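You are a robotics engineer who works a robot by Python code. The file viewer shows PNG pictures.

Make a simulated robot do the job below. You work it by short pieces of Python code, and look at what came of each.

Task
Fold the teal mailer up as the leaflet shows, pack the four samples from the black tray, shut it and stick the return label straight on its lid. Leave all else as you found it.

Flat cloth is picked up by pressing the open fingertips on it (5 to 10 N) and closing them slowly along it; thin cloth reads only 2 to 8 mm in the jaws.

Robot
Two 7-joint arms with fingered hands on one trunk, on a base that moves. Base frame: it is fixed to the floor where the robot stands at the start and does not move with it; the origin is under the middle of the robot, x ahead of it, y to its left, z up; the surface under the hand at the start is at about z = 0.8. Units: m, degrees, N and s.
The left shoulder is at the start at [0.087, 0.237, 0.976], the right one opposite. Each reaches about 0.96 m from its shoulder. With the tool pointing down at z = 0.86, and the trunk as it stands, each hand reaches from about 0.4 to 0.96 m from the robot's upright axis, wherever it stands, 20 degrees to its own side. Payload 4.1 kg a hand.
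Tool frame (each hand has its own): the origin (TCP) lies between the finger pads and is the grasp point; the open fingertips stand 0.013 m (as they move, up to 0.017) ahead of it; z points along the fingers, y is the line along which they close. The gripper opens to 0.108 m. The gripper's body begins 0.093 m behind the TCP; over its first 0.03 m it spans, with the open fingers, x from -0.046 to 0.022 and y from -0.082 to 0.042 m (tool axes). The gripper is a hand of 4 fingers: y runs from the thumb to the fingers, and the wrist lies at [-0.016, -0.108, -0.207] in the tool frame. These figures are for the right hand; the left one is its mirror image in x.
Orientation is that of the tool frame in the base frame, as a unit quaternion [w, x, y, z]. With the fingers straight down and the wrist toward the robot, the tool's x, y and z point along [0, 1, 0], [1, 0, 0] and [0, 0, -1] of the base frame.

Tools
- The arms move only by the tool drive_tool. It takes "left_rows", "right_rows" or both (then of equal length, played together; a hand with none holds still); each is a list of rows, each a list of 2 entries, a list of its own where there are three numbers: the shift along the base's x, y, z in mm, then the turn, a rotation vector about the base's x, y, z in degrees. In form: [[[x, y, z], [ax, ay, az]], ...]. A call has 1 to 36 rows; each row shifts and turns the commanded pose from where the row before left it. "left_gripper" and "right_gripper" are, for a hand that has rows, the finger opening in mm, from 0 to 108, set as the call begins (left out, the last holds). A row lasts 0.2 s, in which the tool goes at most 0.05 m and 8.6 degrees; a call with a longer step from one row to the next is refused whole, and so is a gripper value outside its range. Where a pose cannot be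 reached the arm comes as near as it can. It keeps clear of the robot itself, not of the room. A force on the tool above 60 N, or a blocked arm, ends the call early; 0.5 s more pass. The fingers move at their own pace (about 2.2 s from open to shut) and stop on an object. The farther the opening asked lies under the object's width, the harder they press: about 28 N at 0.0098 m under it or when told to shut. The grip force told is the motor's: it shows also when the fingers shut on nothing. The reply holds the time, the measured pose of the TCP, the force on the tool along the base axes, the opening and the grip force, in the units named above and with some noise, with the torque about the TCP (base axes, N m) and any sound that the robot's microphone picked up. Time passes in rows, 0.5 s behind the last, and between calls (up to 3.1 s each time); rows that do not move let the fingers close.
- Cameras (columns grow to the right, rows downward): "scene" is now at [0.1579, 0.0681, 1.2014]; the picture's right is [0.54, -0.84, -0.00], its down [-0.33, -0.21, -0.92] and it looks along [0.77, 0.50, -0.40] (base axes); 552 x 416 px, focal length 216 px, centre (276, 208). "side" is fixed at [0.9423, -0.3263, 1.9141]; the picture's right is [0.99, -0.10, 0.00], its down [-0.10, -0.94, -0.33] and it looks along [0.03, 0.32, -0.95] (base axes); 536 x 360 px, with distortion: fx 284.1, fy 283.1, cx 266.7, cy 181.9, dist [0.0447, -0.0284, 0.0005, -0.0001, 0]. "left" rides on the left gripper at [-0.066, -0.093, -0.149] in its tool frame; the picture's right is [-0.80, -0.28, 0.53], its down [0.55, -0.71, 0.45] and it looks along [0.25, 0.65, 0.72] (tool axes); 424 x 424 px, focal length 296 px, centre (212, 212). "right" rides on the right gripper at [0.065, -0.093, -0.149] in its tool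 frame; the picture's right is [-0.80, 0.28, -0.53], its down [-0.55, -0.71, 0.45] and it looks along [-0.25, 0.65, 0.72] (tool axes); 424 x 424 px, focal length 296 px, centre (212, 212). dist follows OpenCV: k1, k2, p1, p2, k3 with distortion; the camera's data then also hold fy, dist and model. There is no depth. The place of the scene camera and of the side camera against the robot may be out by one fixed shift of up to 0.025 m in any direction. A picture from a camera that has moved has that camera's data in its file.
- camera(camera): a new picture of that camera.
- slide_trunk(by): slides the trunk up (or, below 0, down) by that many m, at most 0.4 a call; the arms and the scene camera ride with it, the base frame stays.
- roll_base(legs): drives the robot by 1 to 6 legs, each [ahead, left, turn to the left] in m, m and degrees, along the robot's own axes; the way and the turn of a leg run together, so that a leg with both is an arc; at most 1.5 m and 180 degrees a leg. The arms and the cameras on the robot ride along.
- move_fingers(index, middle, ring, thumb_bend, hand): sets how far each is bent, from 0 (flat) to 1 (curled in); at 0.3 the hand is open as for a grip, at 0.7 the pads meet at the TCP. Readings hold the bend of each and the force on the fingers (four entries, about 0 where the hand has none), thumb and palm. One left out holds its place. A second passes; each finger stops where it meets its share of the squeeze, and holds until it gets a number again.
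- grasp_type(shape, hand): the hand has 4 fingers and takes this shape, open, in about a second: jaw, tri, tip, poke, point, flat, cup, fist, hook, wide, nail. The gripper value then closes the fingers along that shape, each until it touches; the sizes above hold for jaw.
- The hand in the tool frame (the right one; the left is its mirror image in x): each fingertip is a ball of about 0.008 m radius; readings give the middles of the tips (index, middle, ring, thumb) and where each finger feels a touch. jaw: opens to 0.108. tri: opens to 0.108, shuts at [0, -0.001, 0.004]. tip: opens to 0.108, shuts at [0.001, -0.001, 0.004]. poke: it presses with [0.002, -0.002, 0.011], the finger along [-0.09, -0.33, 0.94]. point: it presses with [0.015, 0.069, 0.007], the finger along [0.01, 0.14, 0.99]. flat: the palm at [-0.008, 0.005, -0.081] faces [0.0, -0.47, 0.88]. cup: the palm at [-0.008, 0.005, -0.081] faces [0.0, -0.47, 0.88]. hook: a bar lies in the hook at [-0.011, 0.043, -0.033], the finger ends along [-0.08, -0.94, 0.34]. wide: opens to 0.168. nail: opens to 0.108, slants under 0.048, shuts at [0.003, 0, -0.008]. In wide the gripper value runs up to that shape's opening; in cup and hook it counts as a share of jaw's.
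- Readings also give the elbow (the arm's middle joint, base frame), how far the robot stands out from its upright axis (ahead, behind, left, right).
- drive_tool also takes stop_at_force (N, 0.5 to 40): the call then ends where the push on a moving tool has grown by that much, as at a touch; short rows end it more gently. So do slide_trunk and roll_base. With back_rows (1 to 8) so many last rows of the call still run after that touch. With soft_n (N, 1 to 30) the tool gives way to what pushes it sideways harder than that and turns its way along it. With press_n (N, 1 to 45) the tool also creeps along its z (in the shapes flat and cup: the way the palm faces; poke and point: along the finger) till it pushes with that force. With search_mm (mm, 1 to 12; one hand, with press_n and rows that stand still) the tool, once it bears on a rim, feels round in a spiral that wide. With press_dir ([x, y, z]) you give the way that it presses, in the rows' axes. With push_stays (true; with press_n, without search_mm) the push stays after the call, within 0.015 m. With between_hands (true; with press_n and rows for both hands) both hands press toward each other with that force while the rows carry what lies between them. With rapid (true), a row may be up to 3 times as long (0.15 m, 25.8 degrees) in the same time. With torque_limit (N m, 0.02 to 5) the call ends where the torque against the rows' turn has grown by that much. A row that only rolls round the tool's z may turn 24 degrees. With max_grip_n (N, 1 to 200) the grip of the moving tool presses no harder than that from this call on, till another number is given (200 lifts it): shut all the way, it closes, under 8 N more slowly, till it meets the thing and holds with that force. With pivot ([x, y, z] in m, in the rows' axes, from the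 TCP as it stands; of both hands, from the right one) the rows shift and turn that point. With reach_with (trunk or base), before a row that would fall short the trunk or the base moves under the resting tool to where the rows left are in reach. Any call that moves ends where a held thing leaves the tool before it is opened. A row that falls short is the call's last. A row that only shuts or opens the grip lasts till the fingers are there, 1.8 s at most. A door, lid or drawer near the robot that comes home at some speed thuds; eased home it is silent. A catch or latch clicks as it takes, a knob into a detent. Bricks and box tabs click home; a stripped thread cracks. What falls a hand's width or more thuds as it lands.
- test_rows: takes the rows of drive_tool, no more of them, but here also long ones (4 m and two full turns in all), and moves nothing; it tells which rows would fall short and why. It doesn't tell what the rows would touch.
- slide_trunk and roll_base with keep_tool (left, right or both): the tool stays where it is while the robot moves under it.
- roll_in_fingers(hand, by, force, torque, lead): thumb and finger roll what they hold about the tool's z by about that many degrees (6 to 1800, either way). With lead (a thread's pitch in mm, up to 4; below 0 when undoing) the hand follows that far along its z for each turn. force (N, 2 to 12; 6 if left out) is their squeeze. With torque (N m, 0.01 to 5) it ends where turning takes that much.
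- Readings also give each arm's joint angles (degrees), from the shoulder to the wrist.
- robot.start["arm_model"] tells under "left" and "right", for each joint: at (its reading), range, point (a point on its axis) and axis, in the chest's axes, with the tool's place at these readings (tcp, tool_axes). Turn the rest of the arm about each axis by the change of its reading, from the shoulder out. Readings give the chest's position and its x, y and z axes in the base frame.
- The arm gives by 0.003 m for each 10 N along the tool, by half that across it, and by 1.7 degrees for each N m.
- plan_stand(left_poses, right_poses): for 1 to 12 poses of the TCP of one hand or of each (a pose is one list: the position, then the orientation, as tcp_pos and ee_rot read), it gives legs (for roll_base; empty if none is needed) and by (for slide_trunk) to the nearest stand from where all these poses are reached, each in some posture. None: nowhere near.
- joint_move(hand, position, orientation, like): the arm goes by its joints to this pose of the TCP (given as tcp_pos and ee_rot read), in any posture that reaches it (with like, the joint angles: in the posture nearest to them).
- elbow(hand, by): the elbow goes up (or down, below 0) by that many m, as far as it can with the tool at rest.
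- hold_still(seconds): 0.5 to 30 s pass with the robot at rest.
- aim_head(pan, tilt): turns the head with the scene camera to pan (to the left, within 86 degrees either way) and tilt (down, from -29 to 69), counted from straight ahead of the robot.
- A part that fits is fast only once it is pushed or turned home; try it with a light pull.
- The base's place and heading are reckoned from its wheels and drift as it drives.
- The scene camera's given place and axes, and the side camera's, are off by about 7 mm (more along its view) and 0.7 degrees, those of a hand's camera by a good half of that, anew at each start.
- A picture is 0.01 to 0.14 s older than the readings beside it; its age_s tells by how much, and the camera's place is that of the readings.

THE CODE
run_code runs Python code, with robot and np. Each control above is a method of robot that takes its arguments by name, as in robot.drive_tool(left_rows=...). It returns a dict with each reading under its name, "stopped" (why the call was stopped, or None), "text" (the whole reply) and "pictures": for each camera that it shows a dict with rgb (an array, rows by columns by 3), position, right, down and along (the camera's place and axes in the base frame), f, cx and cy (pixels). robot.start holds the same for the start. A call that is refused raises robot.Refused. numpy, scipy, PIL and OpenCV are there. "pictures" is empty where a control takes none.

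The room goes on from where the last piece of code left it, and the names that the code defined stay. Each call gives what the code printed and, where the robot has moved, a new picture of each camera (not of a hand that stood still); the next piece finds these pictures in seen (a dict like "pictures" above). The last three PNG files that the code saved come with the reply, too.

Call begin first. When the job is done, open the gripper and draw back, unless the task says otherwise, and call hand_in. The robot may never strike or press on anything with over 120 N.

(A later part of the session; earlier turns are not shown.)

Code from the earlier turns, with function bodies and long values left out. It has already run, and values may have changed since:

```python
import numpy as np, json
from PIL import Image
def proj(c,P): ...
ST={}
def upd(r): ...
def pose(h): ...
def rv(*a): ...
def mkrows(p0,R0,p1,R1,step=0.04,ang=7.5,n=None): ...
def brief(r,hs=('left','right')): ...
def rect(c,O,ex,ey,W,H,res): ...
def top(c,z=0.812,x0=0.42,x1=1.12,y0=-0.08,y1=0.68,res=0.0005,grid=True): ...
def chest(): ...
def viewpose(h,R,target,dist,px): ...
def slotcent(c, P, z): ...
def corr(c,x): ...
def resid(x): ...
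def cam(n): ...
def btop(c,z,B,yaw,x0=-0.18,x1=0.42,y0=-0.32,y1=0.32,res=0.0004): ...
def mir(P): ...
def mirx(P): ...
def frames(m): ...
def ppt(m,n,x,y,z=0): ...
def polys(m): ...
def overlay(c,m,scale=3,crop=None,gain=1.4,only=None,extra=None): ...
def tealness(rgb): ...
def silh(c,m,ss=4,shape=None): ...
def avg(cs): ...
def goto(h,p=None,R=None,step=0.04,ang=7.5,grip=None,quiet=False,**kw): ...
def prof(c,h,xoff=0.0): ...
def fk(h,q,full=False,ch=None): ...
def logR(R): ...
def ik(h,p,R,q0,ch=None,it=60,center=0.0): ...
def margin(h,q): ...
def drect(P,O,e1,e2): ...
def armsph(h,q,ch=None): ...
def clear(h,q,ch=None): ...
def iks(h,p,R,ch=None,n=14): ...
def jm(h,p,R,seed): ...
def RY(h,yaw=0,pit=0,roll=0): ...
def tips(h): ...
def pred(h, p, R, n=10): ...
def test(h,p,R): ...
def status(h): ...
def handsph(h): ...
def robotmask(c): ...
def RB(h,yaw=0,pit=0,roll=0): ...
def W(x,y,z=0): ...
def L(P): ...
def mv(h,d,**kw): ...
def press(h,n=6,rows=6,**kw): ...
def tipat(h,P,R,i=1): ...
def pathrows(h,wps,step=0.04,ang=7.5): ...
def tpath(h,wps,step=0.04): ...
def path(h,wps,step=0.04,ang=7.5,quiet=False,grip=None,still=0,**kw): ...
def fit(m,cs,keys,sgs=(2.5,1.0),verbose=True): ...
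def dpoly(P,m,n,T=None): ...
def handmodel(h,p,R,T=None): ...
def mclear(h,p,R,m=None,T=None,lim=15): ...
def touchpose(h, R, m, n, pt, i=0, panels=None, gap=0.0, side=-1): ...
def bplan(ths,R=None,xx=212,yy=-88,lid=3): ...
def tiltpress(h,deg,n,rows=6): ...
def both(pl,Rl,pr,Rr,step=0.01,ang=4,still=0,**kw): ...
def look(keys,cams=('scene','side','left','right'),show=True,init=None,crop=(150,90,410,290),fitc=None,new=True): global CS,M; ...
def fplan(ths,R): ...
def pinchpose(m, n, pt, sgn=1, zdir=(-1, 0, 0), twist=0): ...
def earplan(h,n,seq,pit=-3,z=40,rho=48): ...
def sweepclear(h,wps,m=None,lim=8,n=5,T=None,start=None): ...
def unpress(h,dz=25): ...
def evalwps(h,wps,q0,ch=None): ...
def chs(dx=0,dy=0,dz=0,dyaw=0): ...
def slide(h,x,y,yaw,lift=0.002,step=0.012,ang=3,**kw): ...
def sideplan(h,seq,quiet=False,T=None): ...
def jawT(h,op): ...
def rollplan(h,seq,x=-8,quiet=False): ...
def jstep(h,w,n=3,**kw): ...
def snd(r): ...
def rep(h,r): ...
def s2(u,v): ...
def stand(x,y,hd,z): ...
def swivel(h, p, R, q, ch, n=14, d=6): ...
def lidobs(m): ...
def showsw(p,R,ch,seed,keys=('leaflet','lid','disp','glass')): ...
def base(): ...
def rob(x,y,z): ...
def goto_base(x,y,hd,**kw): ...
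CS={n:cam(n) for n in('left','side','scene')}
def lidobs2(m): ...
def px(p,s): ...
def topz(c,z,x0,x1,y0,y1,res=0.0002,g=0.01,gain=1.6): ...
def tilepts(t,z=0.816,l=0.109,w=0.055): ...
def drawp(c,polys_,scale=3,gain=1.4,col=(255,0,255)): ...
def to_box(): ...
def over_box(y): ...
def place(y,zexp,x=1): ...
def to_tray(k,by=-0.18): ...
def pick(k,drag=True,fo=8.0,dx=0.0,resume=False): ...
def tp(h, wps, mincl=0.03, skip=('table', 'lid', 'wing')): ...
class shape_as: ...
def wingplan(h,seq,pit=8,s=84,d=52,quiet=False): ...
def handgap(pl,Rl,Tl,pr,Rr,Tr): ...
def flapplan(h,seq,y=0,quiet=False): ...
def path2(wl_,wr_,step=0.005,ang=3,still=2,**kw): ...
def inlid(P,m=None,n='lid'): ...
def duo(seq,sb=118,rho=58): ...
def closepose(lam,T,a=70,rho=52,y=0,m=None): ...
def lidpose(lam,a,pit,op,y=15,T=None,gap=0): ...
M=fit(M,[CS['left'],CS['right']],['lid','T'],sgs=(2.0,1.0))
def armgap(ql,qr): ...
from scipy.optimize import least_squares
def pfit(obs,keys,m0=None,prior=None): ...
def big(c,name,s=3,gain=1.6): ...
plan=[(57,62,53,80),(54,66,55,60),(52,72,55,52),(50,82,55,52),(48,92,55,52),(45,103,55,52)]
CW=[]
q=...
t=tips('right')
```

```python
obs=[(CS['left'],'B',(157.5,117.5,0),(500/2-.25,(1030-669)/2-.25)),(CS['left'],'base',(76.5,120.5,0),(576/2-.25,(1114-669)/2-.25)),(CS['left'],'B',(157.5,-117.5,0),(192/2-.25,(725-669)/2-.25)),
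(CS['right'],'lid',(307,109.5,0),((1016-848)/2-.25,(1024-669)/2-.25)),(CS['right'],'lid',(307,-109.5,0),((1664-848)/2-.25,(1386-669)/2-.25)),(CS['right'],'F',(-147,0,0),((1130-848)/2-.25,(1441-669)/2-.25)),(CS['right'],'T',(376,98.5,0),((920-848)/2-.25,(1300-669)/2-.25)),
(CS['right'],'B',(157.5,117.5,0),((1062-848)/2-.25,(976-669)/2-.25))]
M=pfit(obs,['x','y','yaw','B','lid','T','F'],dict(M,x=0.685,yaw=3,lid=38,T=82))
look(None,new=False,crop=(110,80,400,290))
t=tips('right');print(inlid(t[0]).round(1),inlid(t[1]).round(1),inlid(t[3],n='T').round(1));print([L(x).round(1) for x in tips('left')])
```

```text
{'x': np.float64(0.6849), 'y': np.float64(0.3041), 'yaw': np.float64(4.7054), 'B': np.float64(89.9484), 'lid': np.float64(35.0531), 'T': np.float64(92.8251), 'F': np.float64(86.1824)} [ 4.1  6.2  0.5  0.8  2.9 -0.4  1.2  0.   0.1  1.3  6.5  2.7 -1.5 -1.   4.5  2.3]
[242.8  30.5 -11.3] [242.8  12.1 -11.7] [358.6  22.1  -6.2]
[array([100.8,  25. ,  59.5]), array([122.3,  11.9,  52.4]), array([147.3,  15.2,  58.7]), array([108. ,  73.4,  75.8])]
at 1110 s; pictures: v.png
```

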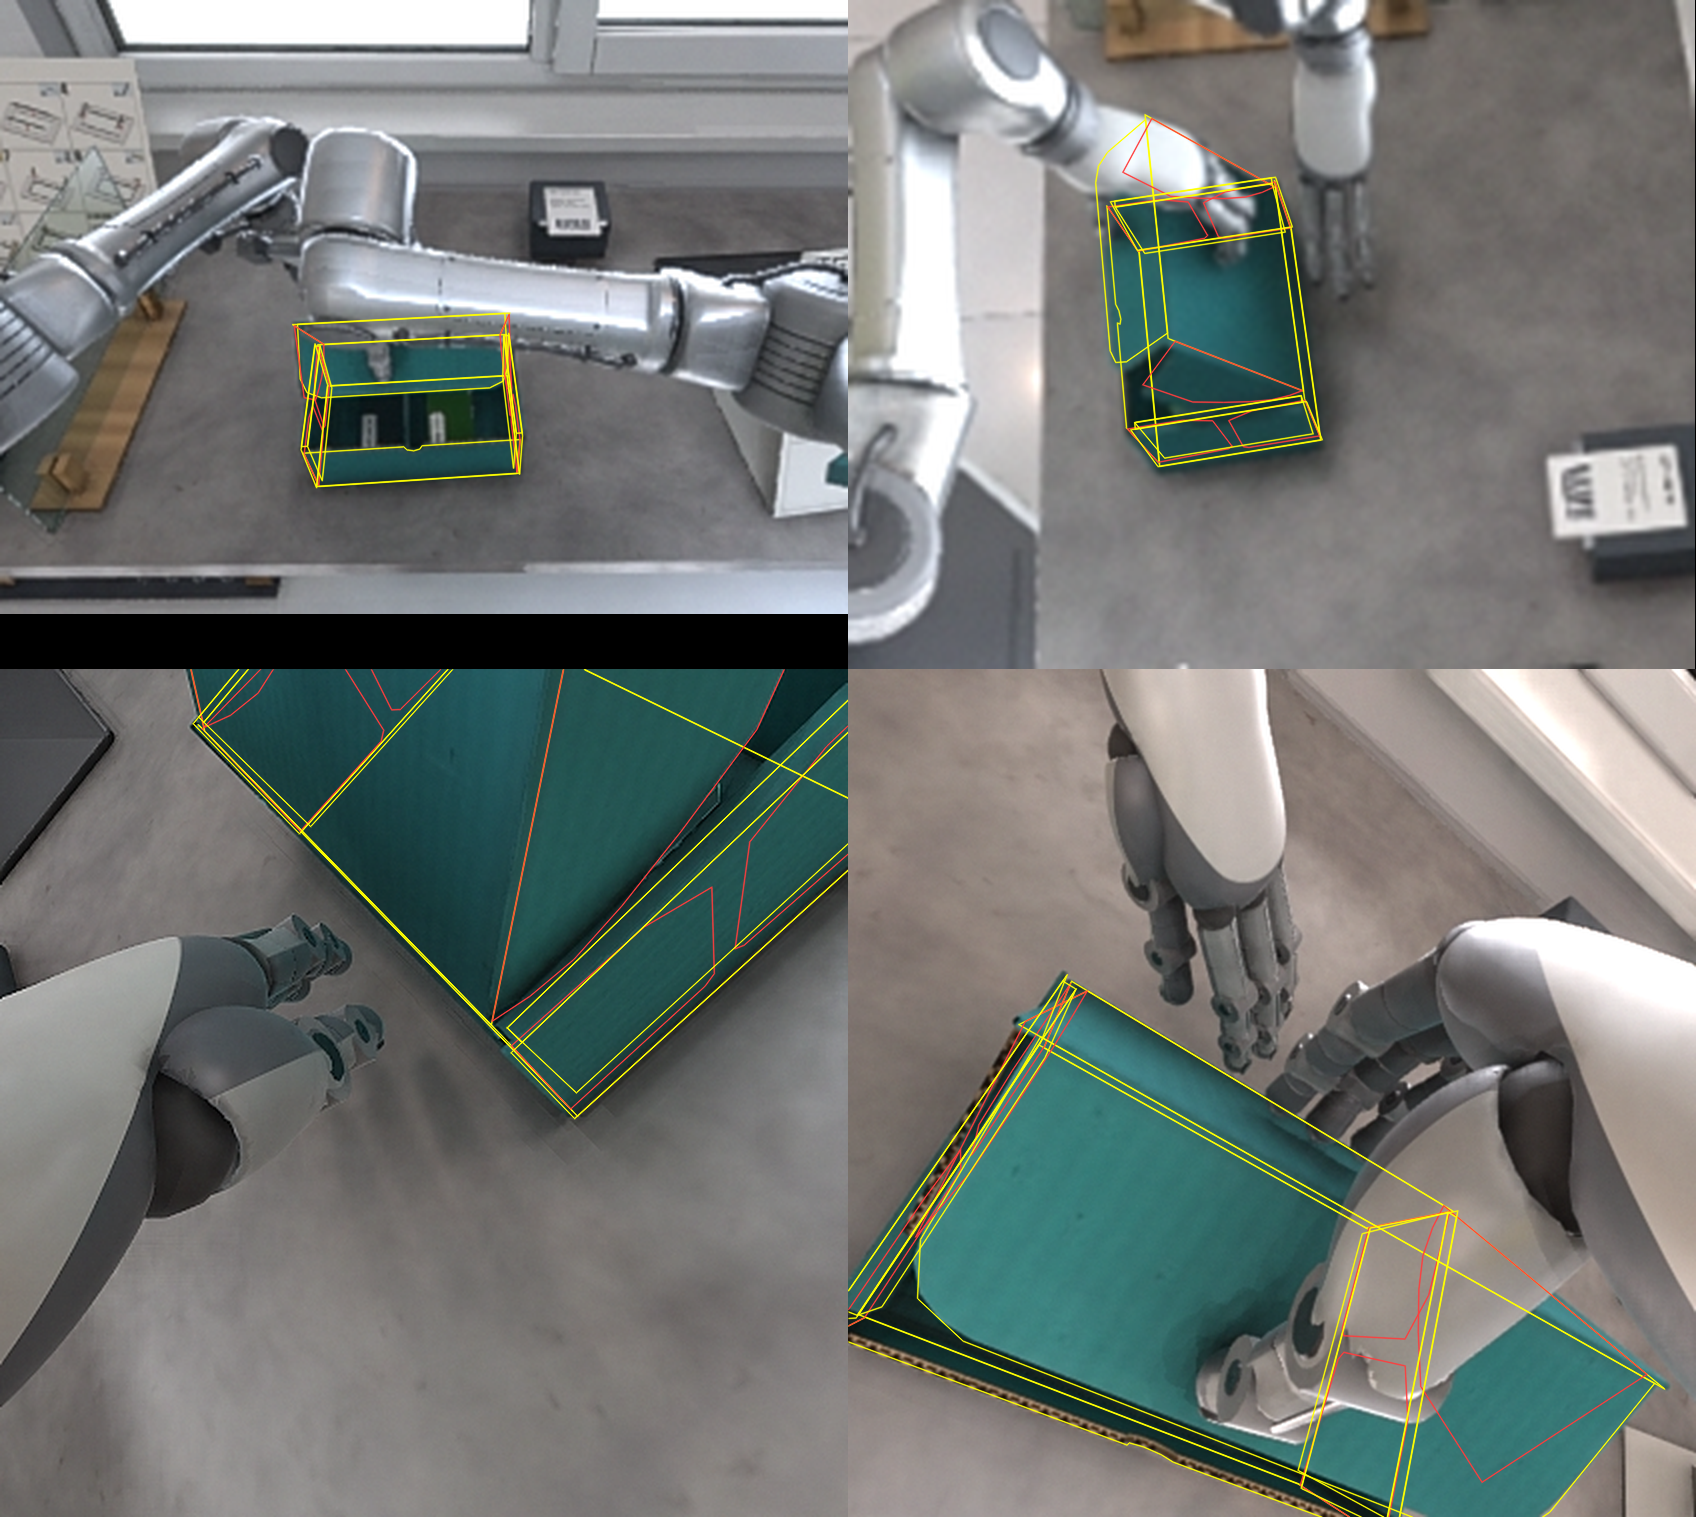

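```python
M.update(y=0.3025,yaw=4.3,T=90)
Rs=RB('left',95,15);ps=tipat('left',W(86.5,32,59.5),Rs,0)
assert tp('left',[(ps,Rs)],mincl=0.05)
r=path('left',[(ps,Rs)],step=0.004,stop_at_force=4,still=2);print(r['left_finger forces'],[L(x).round(1) for x in tips('left')])
def closerun(plan,y=20,n=4):
    for lam,T,a,rho in plan:
        p,R,op,m=closepose(lam,T,a,rho,y=y)
        for k in range(3):
            r=jstep('right',(p,R,op),n=n if k==0 else 2,stop_at_force=10)
            if not(r['stopped'] and 'left the tool' in r['stopped']):break
        print('   ',lam,T,'L',r['left_finger forces'],r['left_contact_force'])
        if r['stopped'] and 'left the tool' not in r['stopped']:return r
    return r
r=closerun([(51,96,60,52),(46,105,62,52)])
look(None,init={'lid':44,'T':104},crop=(110,80,400,290))
t=tips('right');print(inlid(t[0]).round(1),inlid(t[1]).round(1),inlid(t[3],n='T').round(1))
```

```text
left pred q [ 50.  33. -41.  69.  74. -81. -59.] err 0.0001 margin 34 {'glass': 0.063, 'table': 0.115, 'lid': 0.008, 'wing': 0.008}
    every row is in reach
left p [0.7826 0.4494 0.8604] F [0.1, -0.7, 0.3] op 0.1034 gf 0.0 ff [0.0, 0.1, 0.0, 0.0, 0.1, 0.0]
  TXT: left joints allow a turn about the tool's z of: [40.0, -80.0]
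  err mm [-0.2  1.  -0.8] deg [-0.2 -0.1  0.2] meanF [0.05, 0.1, 0.13] touch None
[0.0, 0.1, 0.0, 0.0, 0.1, 0.0] [array([86.8, 33. , 59. ]), array([109.5,  22.1,  52. ]), array([134. ,  27.9,  58.5]), array([88.9, 81.8, 75.4])]
op 74 -> 0.0713 f [ 27.  24. 157.] th [-57.  20. 169.] F [0.7, 1.1, 1.9] ff [1.0, 1.1, 0.3, 0.0, 1.8, 0.1] gf 1.8  []
    51 96 L [0.0, 0.0, 0.1, 0.1, 0.0, 0.0] [-0.7, 0.1, 0.0]
op 69 -> 0.067 f [ 21.  25. 153.] th [-62.  20. 153.] F [-1.7, 1.0, 2.1] ff [0.1, 0.7, 0.0, 0.1, 2.2, 0.1] gf 1.2  []
    46 105 L [0.0, 0.0, 0.0, 0.0, 0.1, 0.0] [-0.2, 0.1, 0.0]
[247.2  34.   -8.7] [247.1  15.5  -9.1] [357.5  20.2  -9.2]
at 1115 s; pictures: scene, right, left, side, v.png
```

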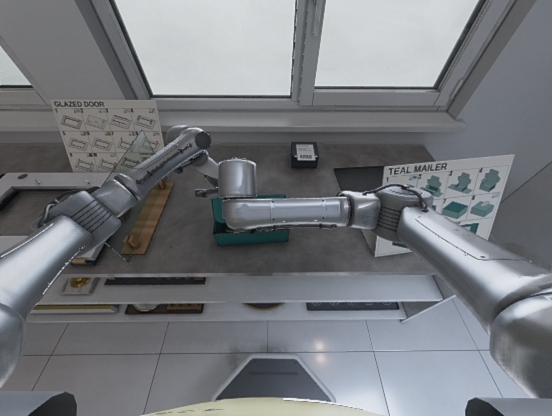

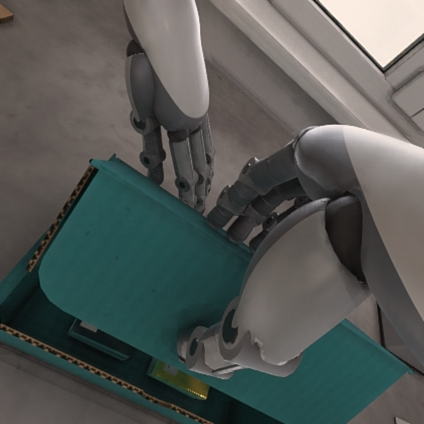

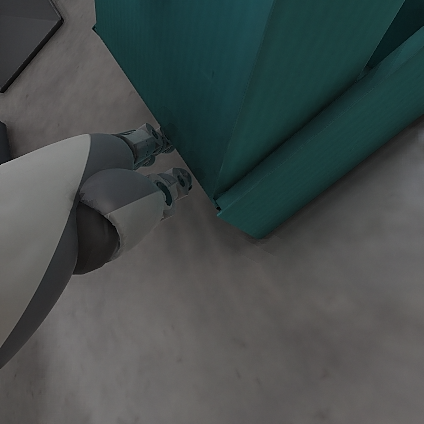

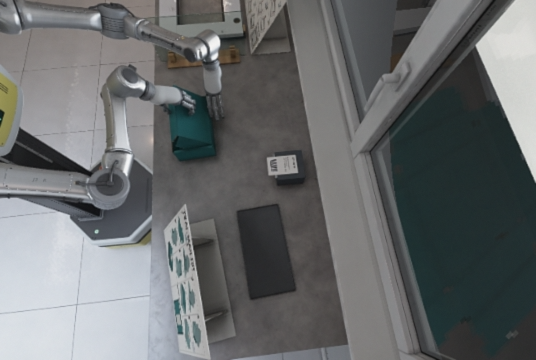

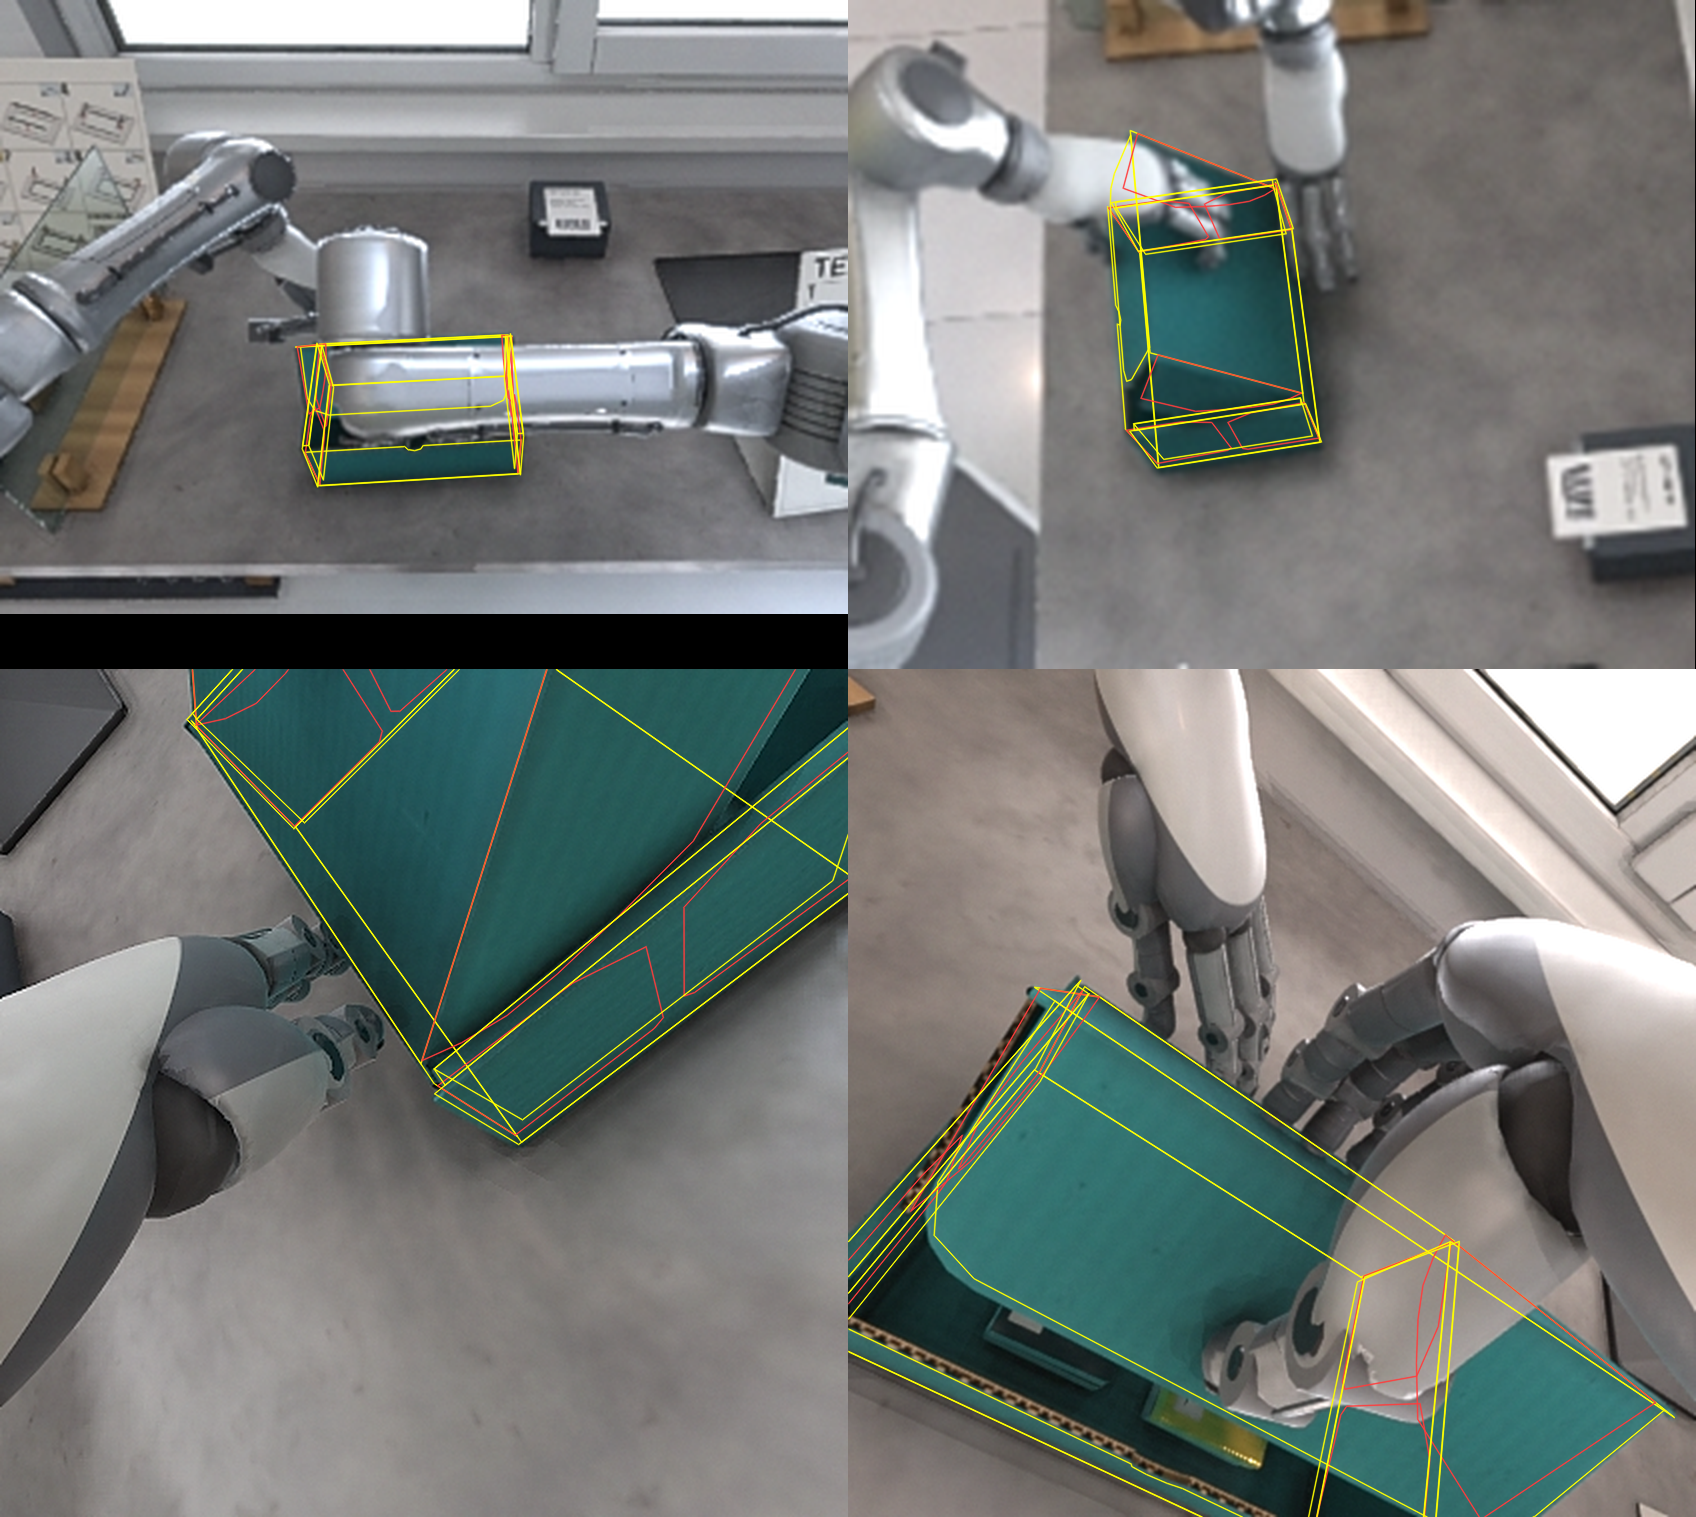

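```python
r=closerun([(40,107,62,52),(34,107,62,52)])
look(None,init={'lid':56,'T':105,'F':88},crop=(110,80,400,290))
t=tips('right');print(inlid(t[0]).round(1),inlid(t[1]).round(1),inlid(t[3],n='T').round(1))
```

```text
op 68 -> 0.0682 f [ 16.  23. 144.] th [-69.  18. 134.] F [-2.0, 0.2, 2.0] ff [0.1, 0.0, 0.0, 0.0, 2.8, 0.1] gf 0.1  []
    40 107 L [0.0, 0.0, 0.1, 0.1, 0.0, 0.0] [0.6, -1.0, 0.6]
op 68 -> 0.0665 f [ 10.  26. 139.] th [-71.  21. 120.] F [-1.8, -1.4, 1.8] ff [0.3, 0.4, 0.0, 0.0, 2.2, 0.1] gf 0.1  []
    34 107 L [0.1, 0.1, 0.1, 0.1, 0.0, 0.0] [0.4, -0.6, 0.0]
[243.9  34.9  -9.8] [243.7  16.2  -8.6] [358.2  20.6  -7.1]
at 1118 s; pictures: scene, right, side, v.png
```

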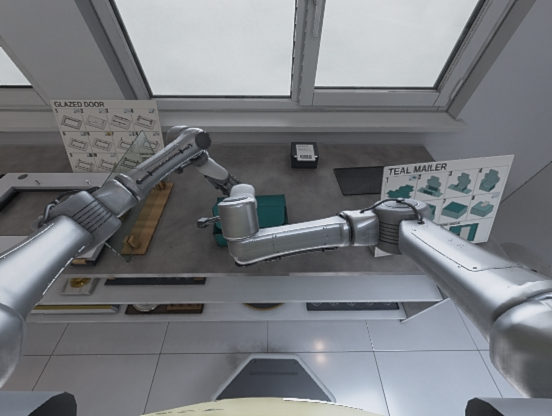

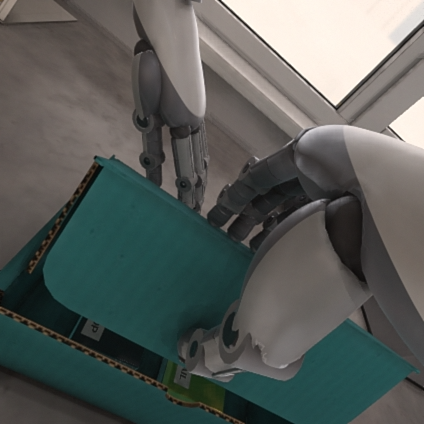

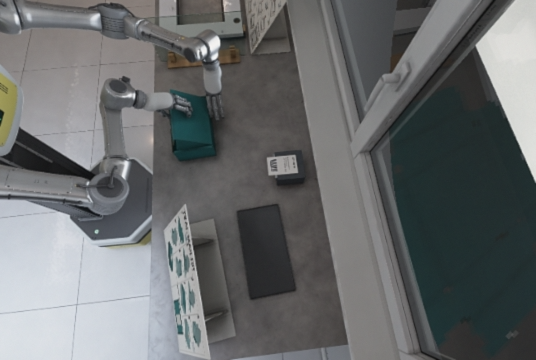

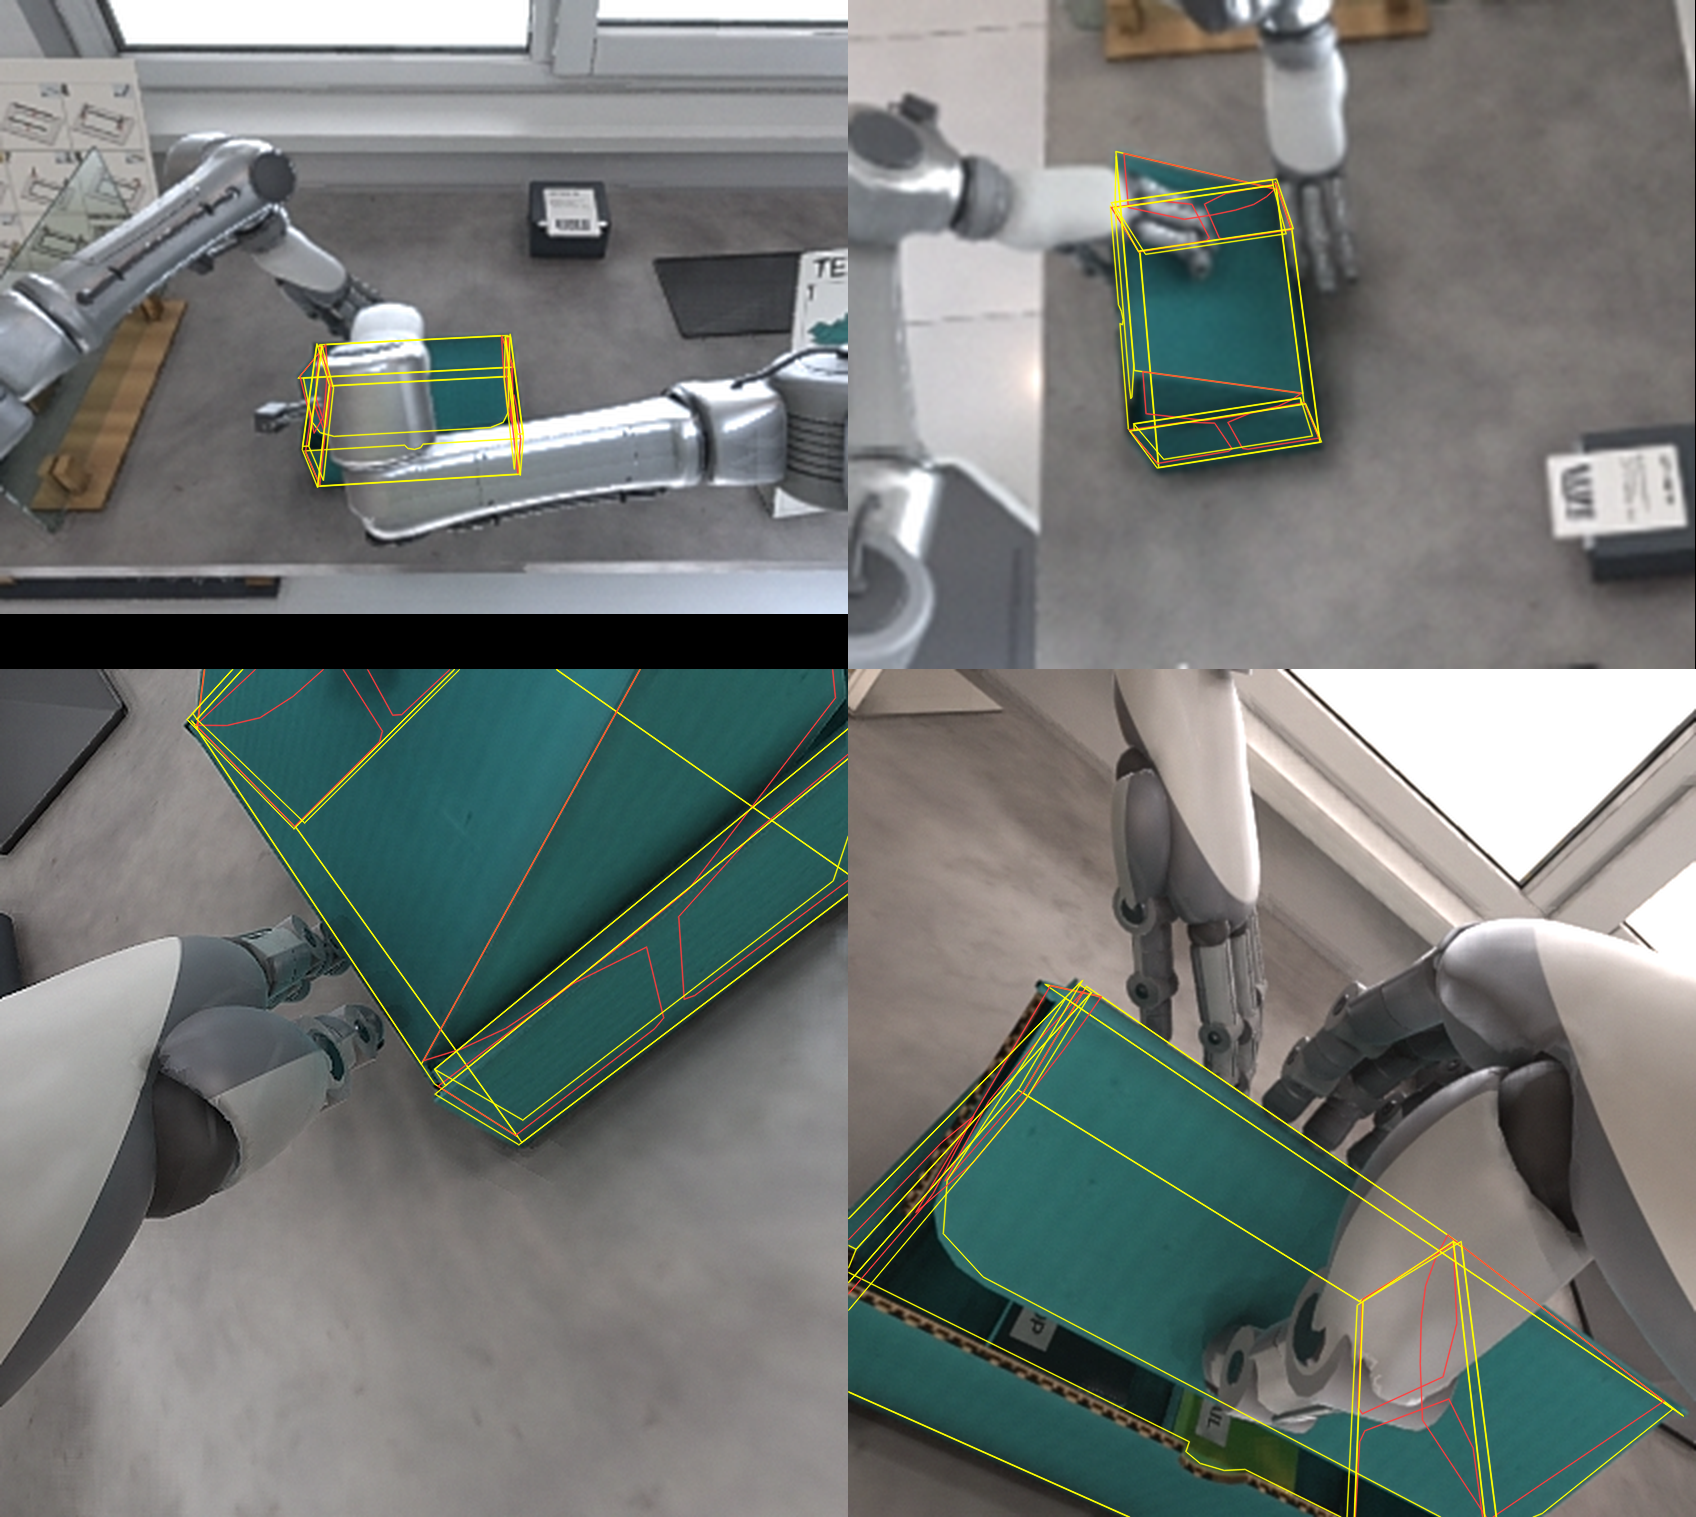

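```python
M.update(F=87)
r=closerun([(29,107,62,51),(24.5,107,62,49)],n=3)
look(None,init={'lid':65.5,'T':105},crop=(110,80,400,290))
t=tips('right');print(inlid(t[0]).round(1),inlid(t[1]).round(1),inlid(t[3],n='T').round(1))
print({k:v for k,v in r.items() if 'bend' in k})
```

```text
op 67 -> 0.0684 f [  5.  25. 133.] th [-74.  20. 107.] F [-2.2, 1.1, 2.6] ff [0.5, 0.7, 0.0, 0.0, 2.3, 0.0] gf 0.0  []
    29 107 L [0.0, 0.0, 0.1, 0.1, 0.1, 0.0] [-0.9, 0.8, 0.0]
op 66 -> 0.0668 f [  2.  22. 127.] th [-75.  19.  97.] F [-0.2, 1.0, 2.4] ff [1.6, 2.2, 0.1, 0.1, 2.0, 0.0] gf 0.1  []
    24.5 107 L [0.1, 0.1, 0.0, 0.0, 0.0, 0.1] [0.2, 0.3, 0.4]
[243.5  31.1  -9.3] [243.9  12.5  -8.1] [357.2  19.2  -7.4]
{'left_bend': [0.0, 0.0, 0.0, 0.3], 'right_bend': [0.45, 0.45, 0.45, 0.46]}
at 1120 s; pictures: scene, right, side, v.png
```

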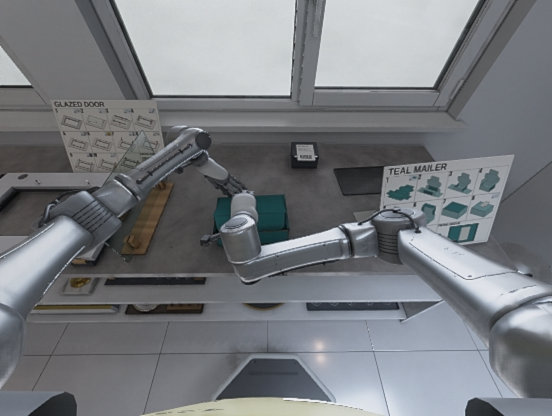

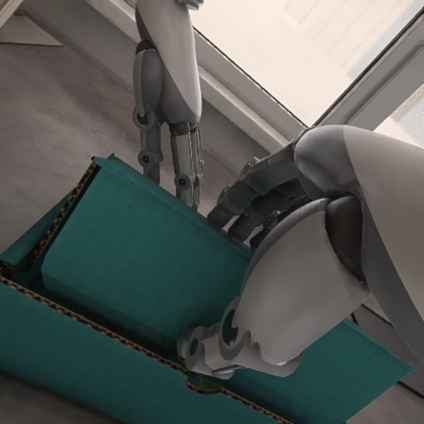

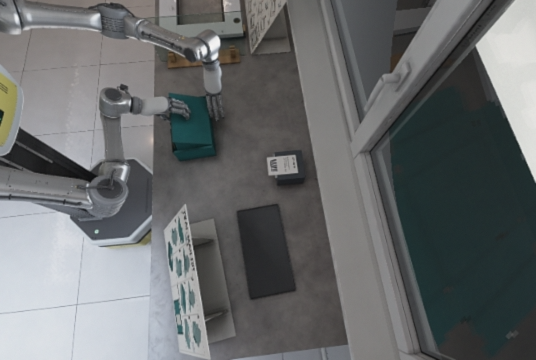

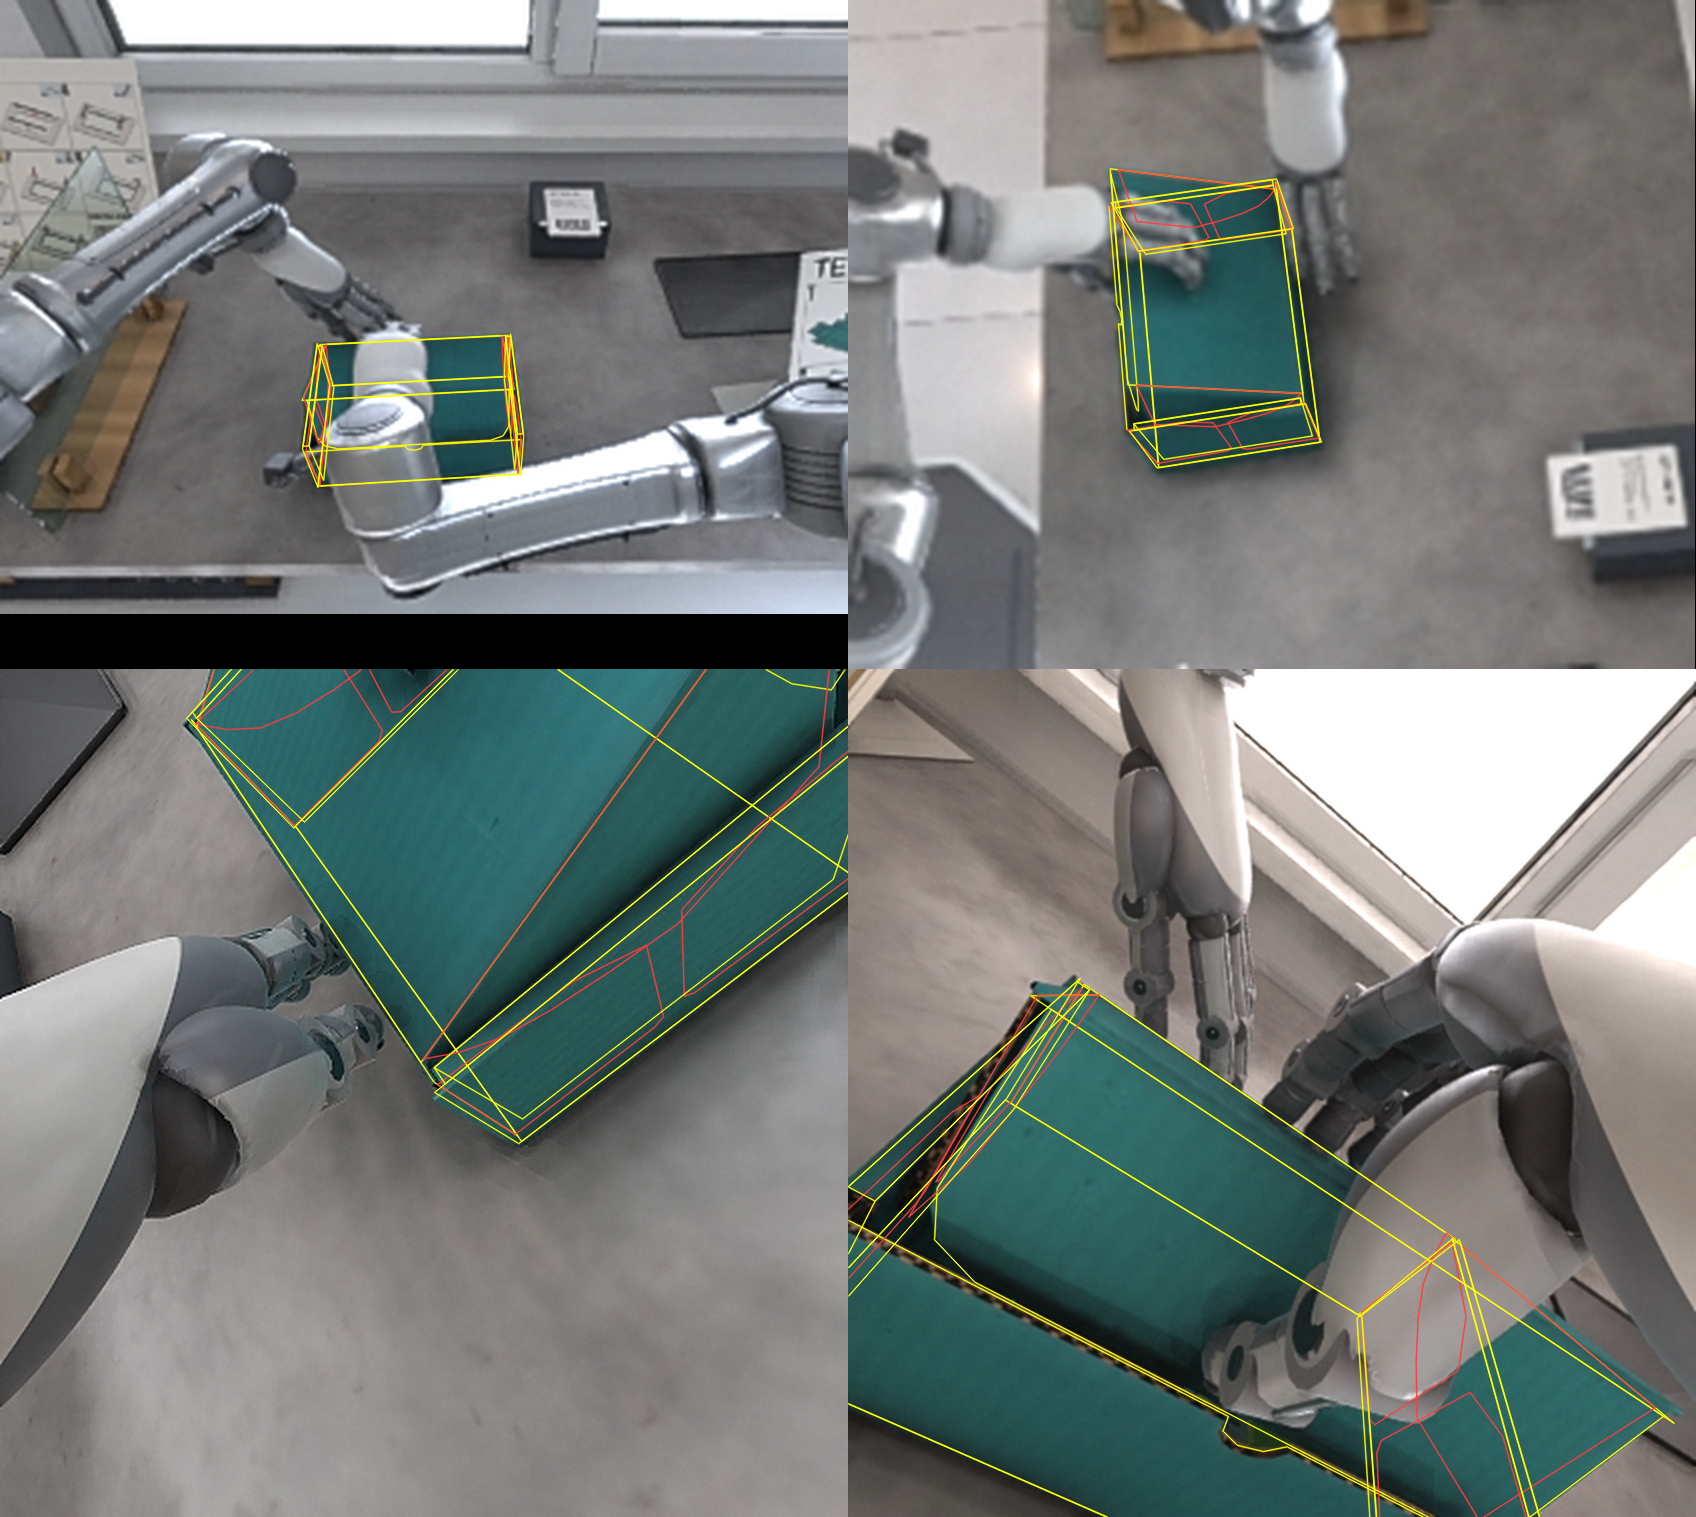

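```python
r=upd(robot.move_fingers(thumb_bend=0.15,hand='right'));rep('right',r);print(r['right_bend'],r['right_fingertips'])
look(None,init={'T':98},crop=(110,80,400,290))
t=tips('right');print(inlid(t[0]).round(1),inlid(t[1]).round(1),L(t[3]).round(1))
```

```text
op 0.1008 f [  3.  22. 127.] th [-106.   14.   90.] F [-0.21, 0.27, 1.27] ff [0.3, 0.1, 0.0, 0.0, 0.0, 0.0] gf 0.2 []
[0.45, 0.45, 0.45, 0.25] [[0.0093, 0.0418, 0.0036], [-0.0104, 0.0426, 0.0041], [-0.0268, 0.0407, 0.0004], [-0.009, -0.0723, -0.0021]]
[243.   31.9  -9.3] [242.2  12.2  -9.5] [-105.5   13.9   89.9]
at 1121 s; pictures: scene, right, side, v.png
```

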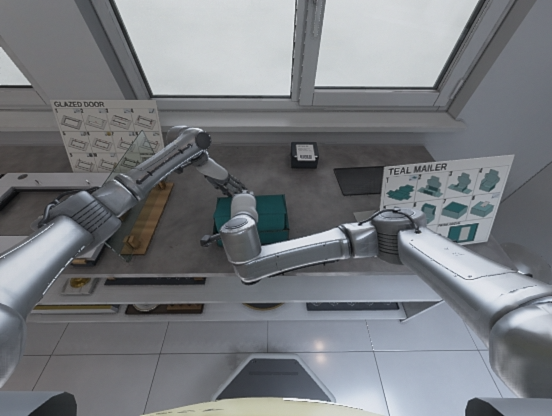

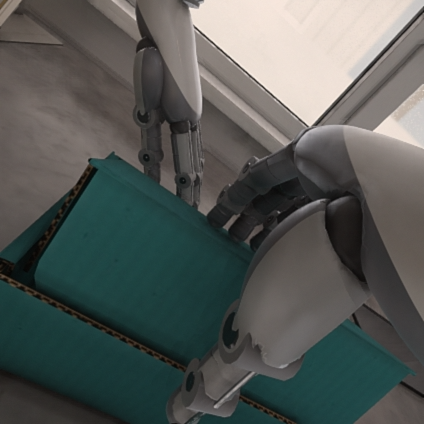

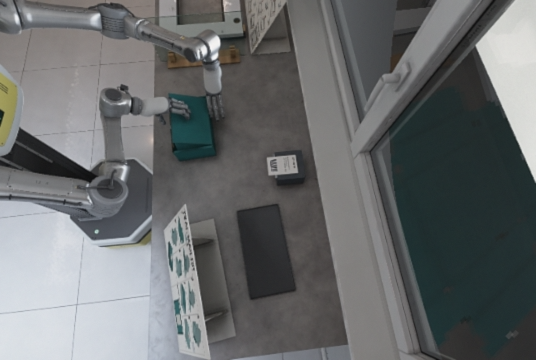

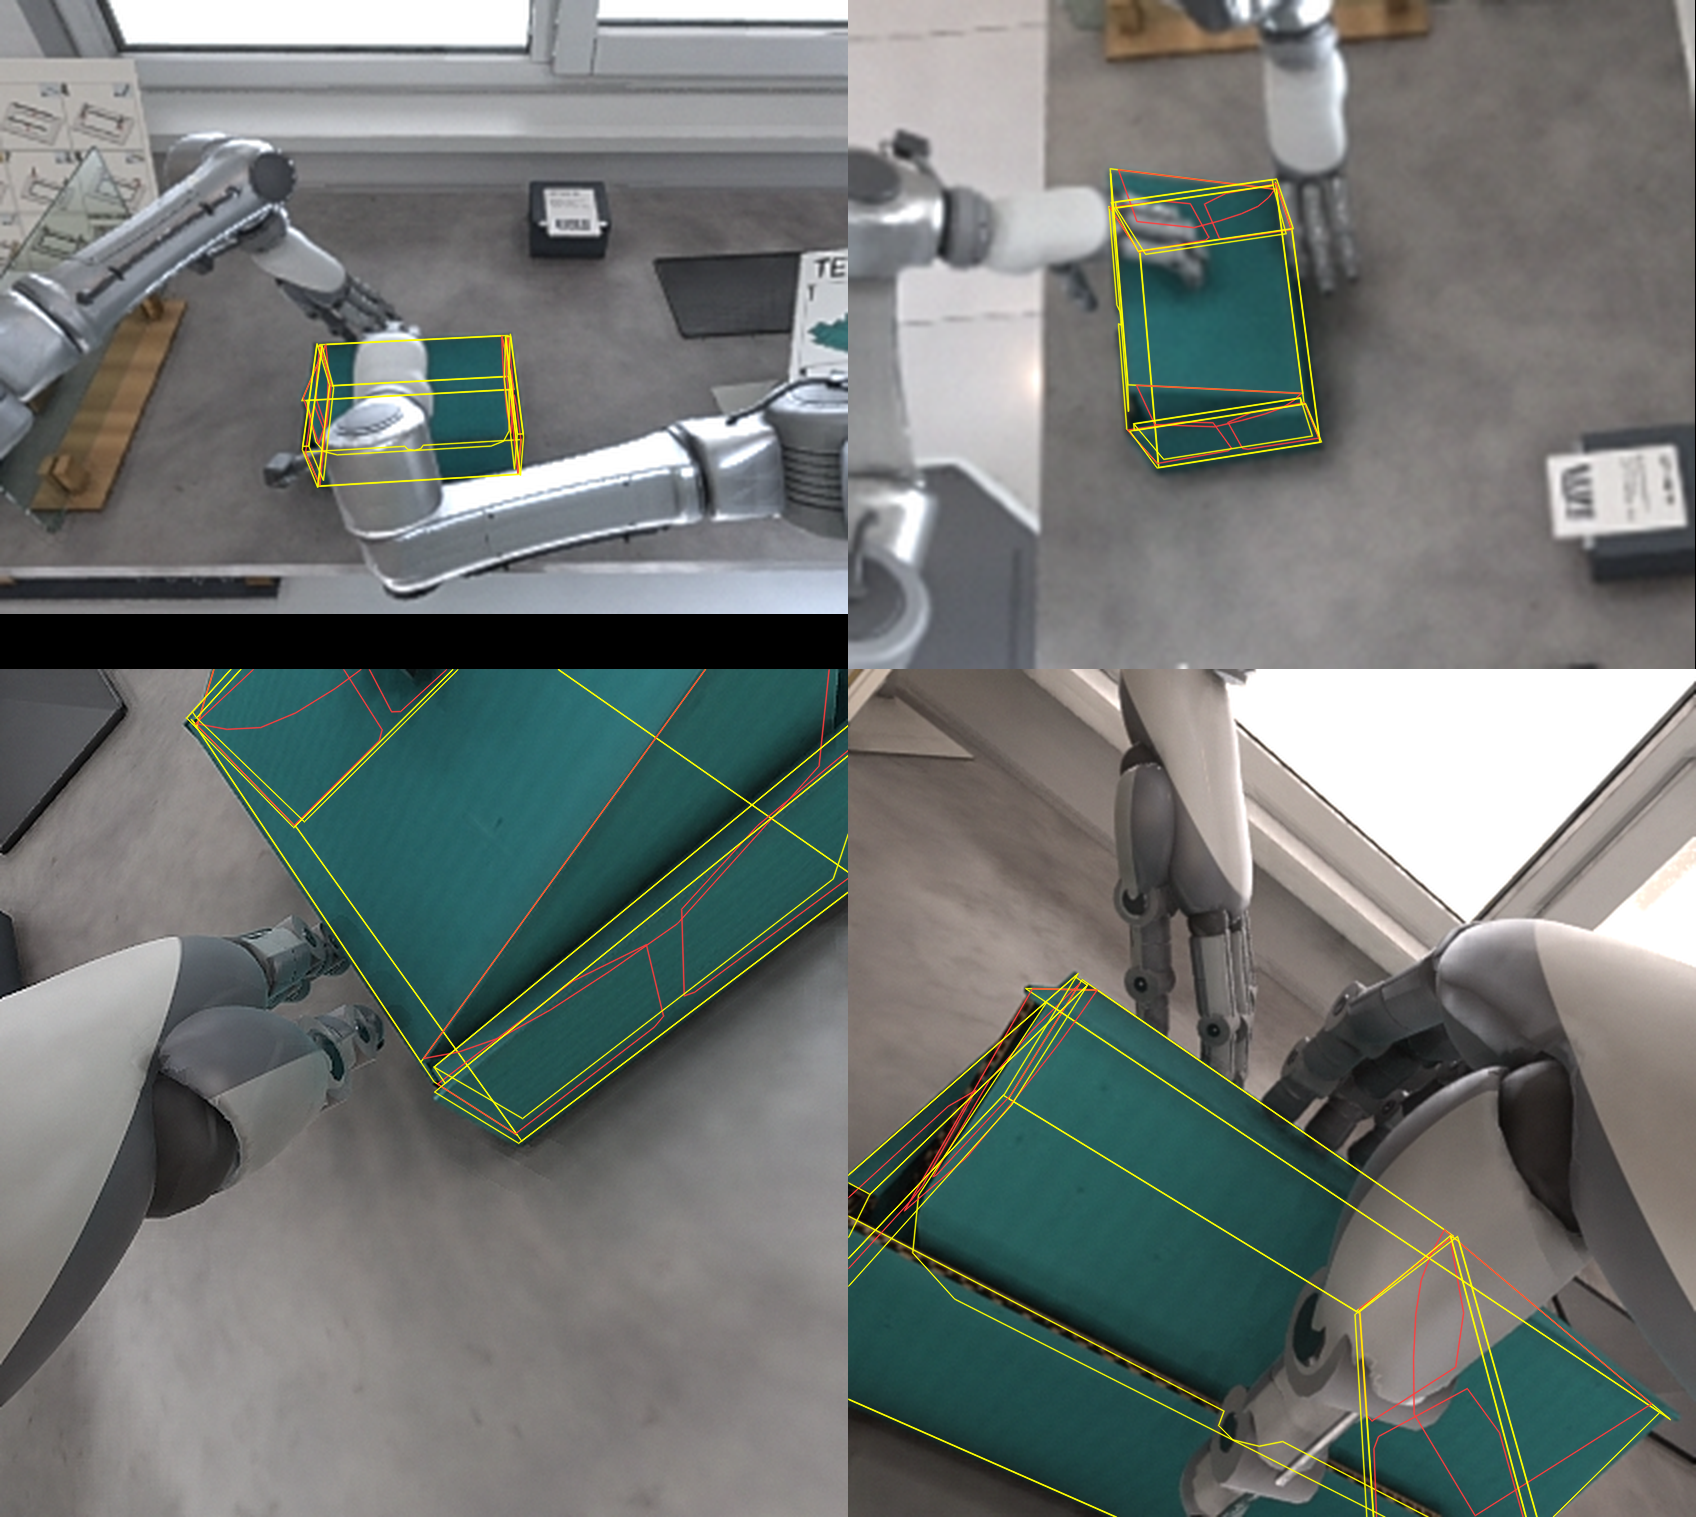

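```python
def fingerpose(lam,a,pit,y=8):
    m=dict(M,lid=180-M['B']-lam);R=RB('right',0,pit);Tt=np.array(ST['right_fingertips'])
    return ppt(m,'lid',307-a,y,-9.5)-R@Tt[1],R,m
for lam,a,pit in[(18,60,-26),(12,56,-24),(7,53,-22),(3,50,-20),(0.5,50,-20)]:
    p,R,m=fingerpose(lam,a,pit)
    r=path('right',[(p,R)],step=0.003,ang=2,stop_at_force=8,still=2,quiet=True)
    print(lam,L(tips('right')[1]).round(1),r.get('right_mean force'),r['right_finger forces'],r['left_finger forces'],snd(r),r['stopped'])
    if r['stopped']:break
look(None,init={'lid':89,'T':90},crop=(110,80,400,290))
```

```text
18 [ -5.5   8.9 121.9] [1.97, 0.66, 2.43] [1.6, 1.8, 0.0, 0.0, 0.0, 0.1] [0.0, 0.0, 0.1, 0.0, 0.1, 0.0] [] None
12 [-12.9   8.3 109.2] [1.92, 0.16, 2.27] [0.6, 2.2, 0.0, 0.0, 0.0, 0.0] [0.0, 0.0, 0.0, 0.0, 0.1, 0.1] [] None
7 [-17.1   8.6 104.7] [1.03, -0.34, 2.63] [0.3, 2.1, 0.1, 0.1, 0.1, 0.0] [0.1, 0.1, 0.0, 0.0, 0.0, 0.1] [] None
3 [-22.5   8.5  97.9] [0.88, 0.44, 1.71] [0.0, 1.8, 0.1, 0.1, 0.1, 0.0] [0.0, 0.1, 0.0, 0.0, 0.1, 0.1] [] None
0.5 [-24.5   8.4  92.8] [0.73, 0.46, 2.01] [0.0, 1.6, 0.0, 0.0, 0.0, 0.1] [0.0, 0.0, 0.1, 0.0, 0.1, 0.1] [] None
at 1127 s; pictures: scene, right, side, v.png
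```

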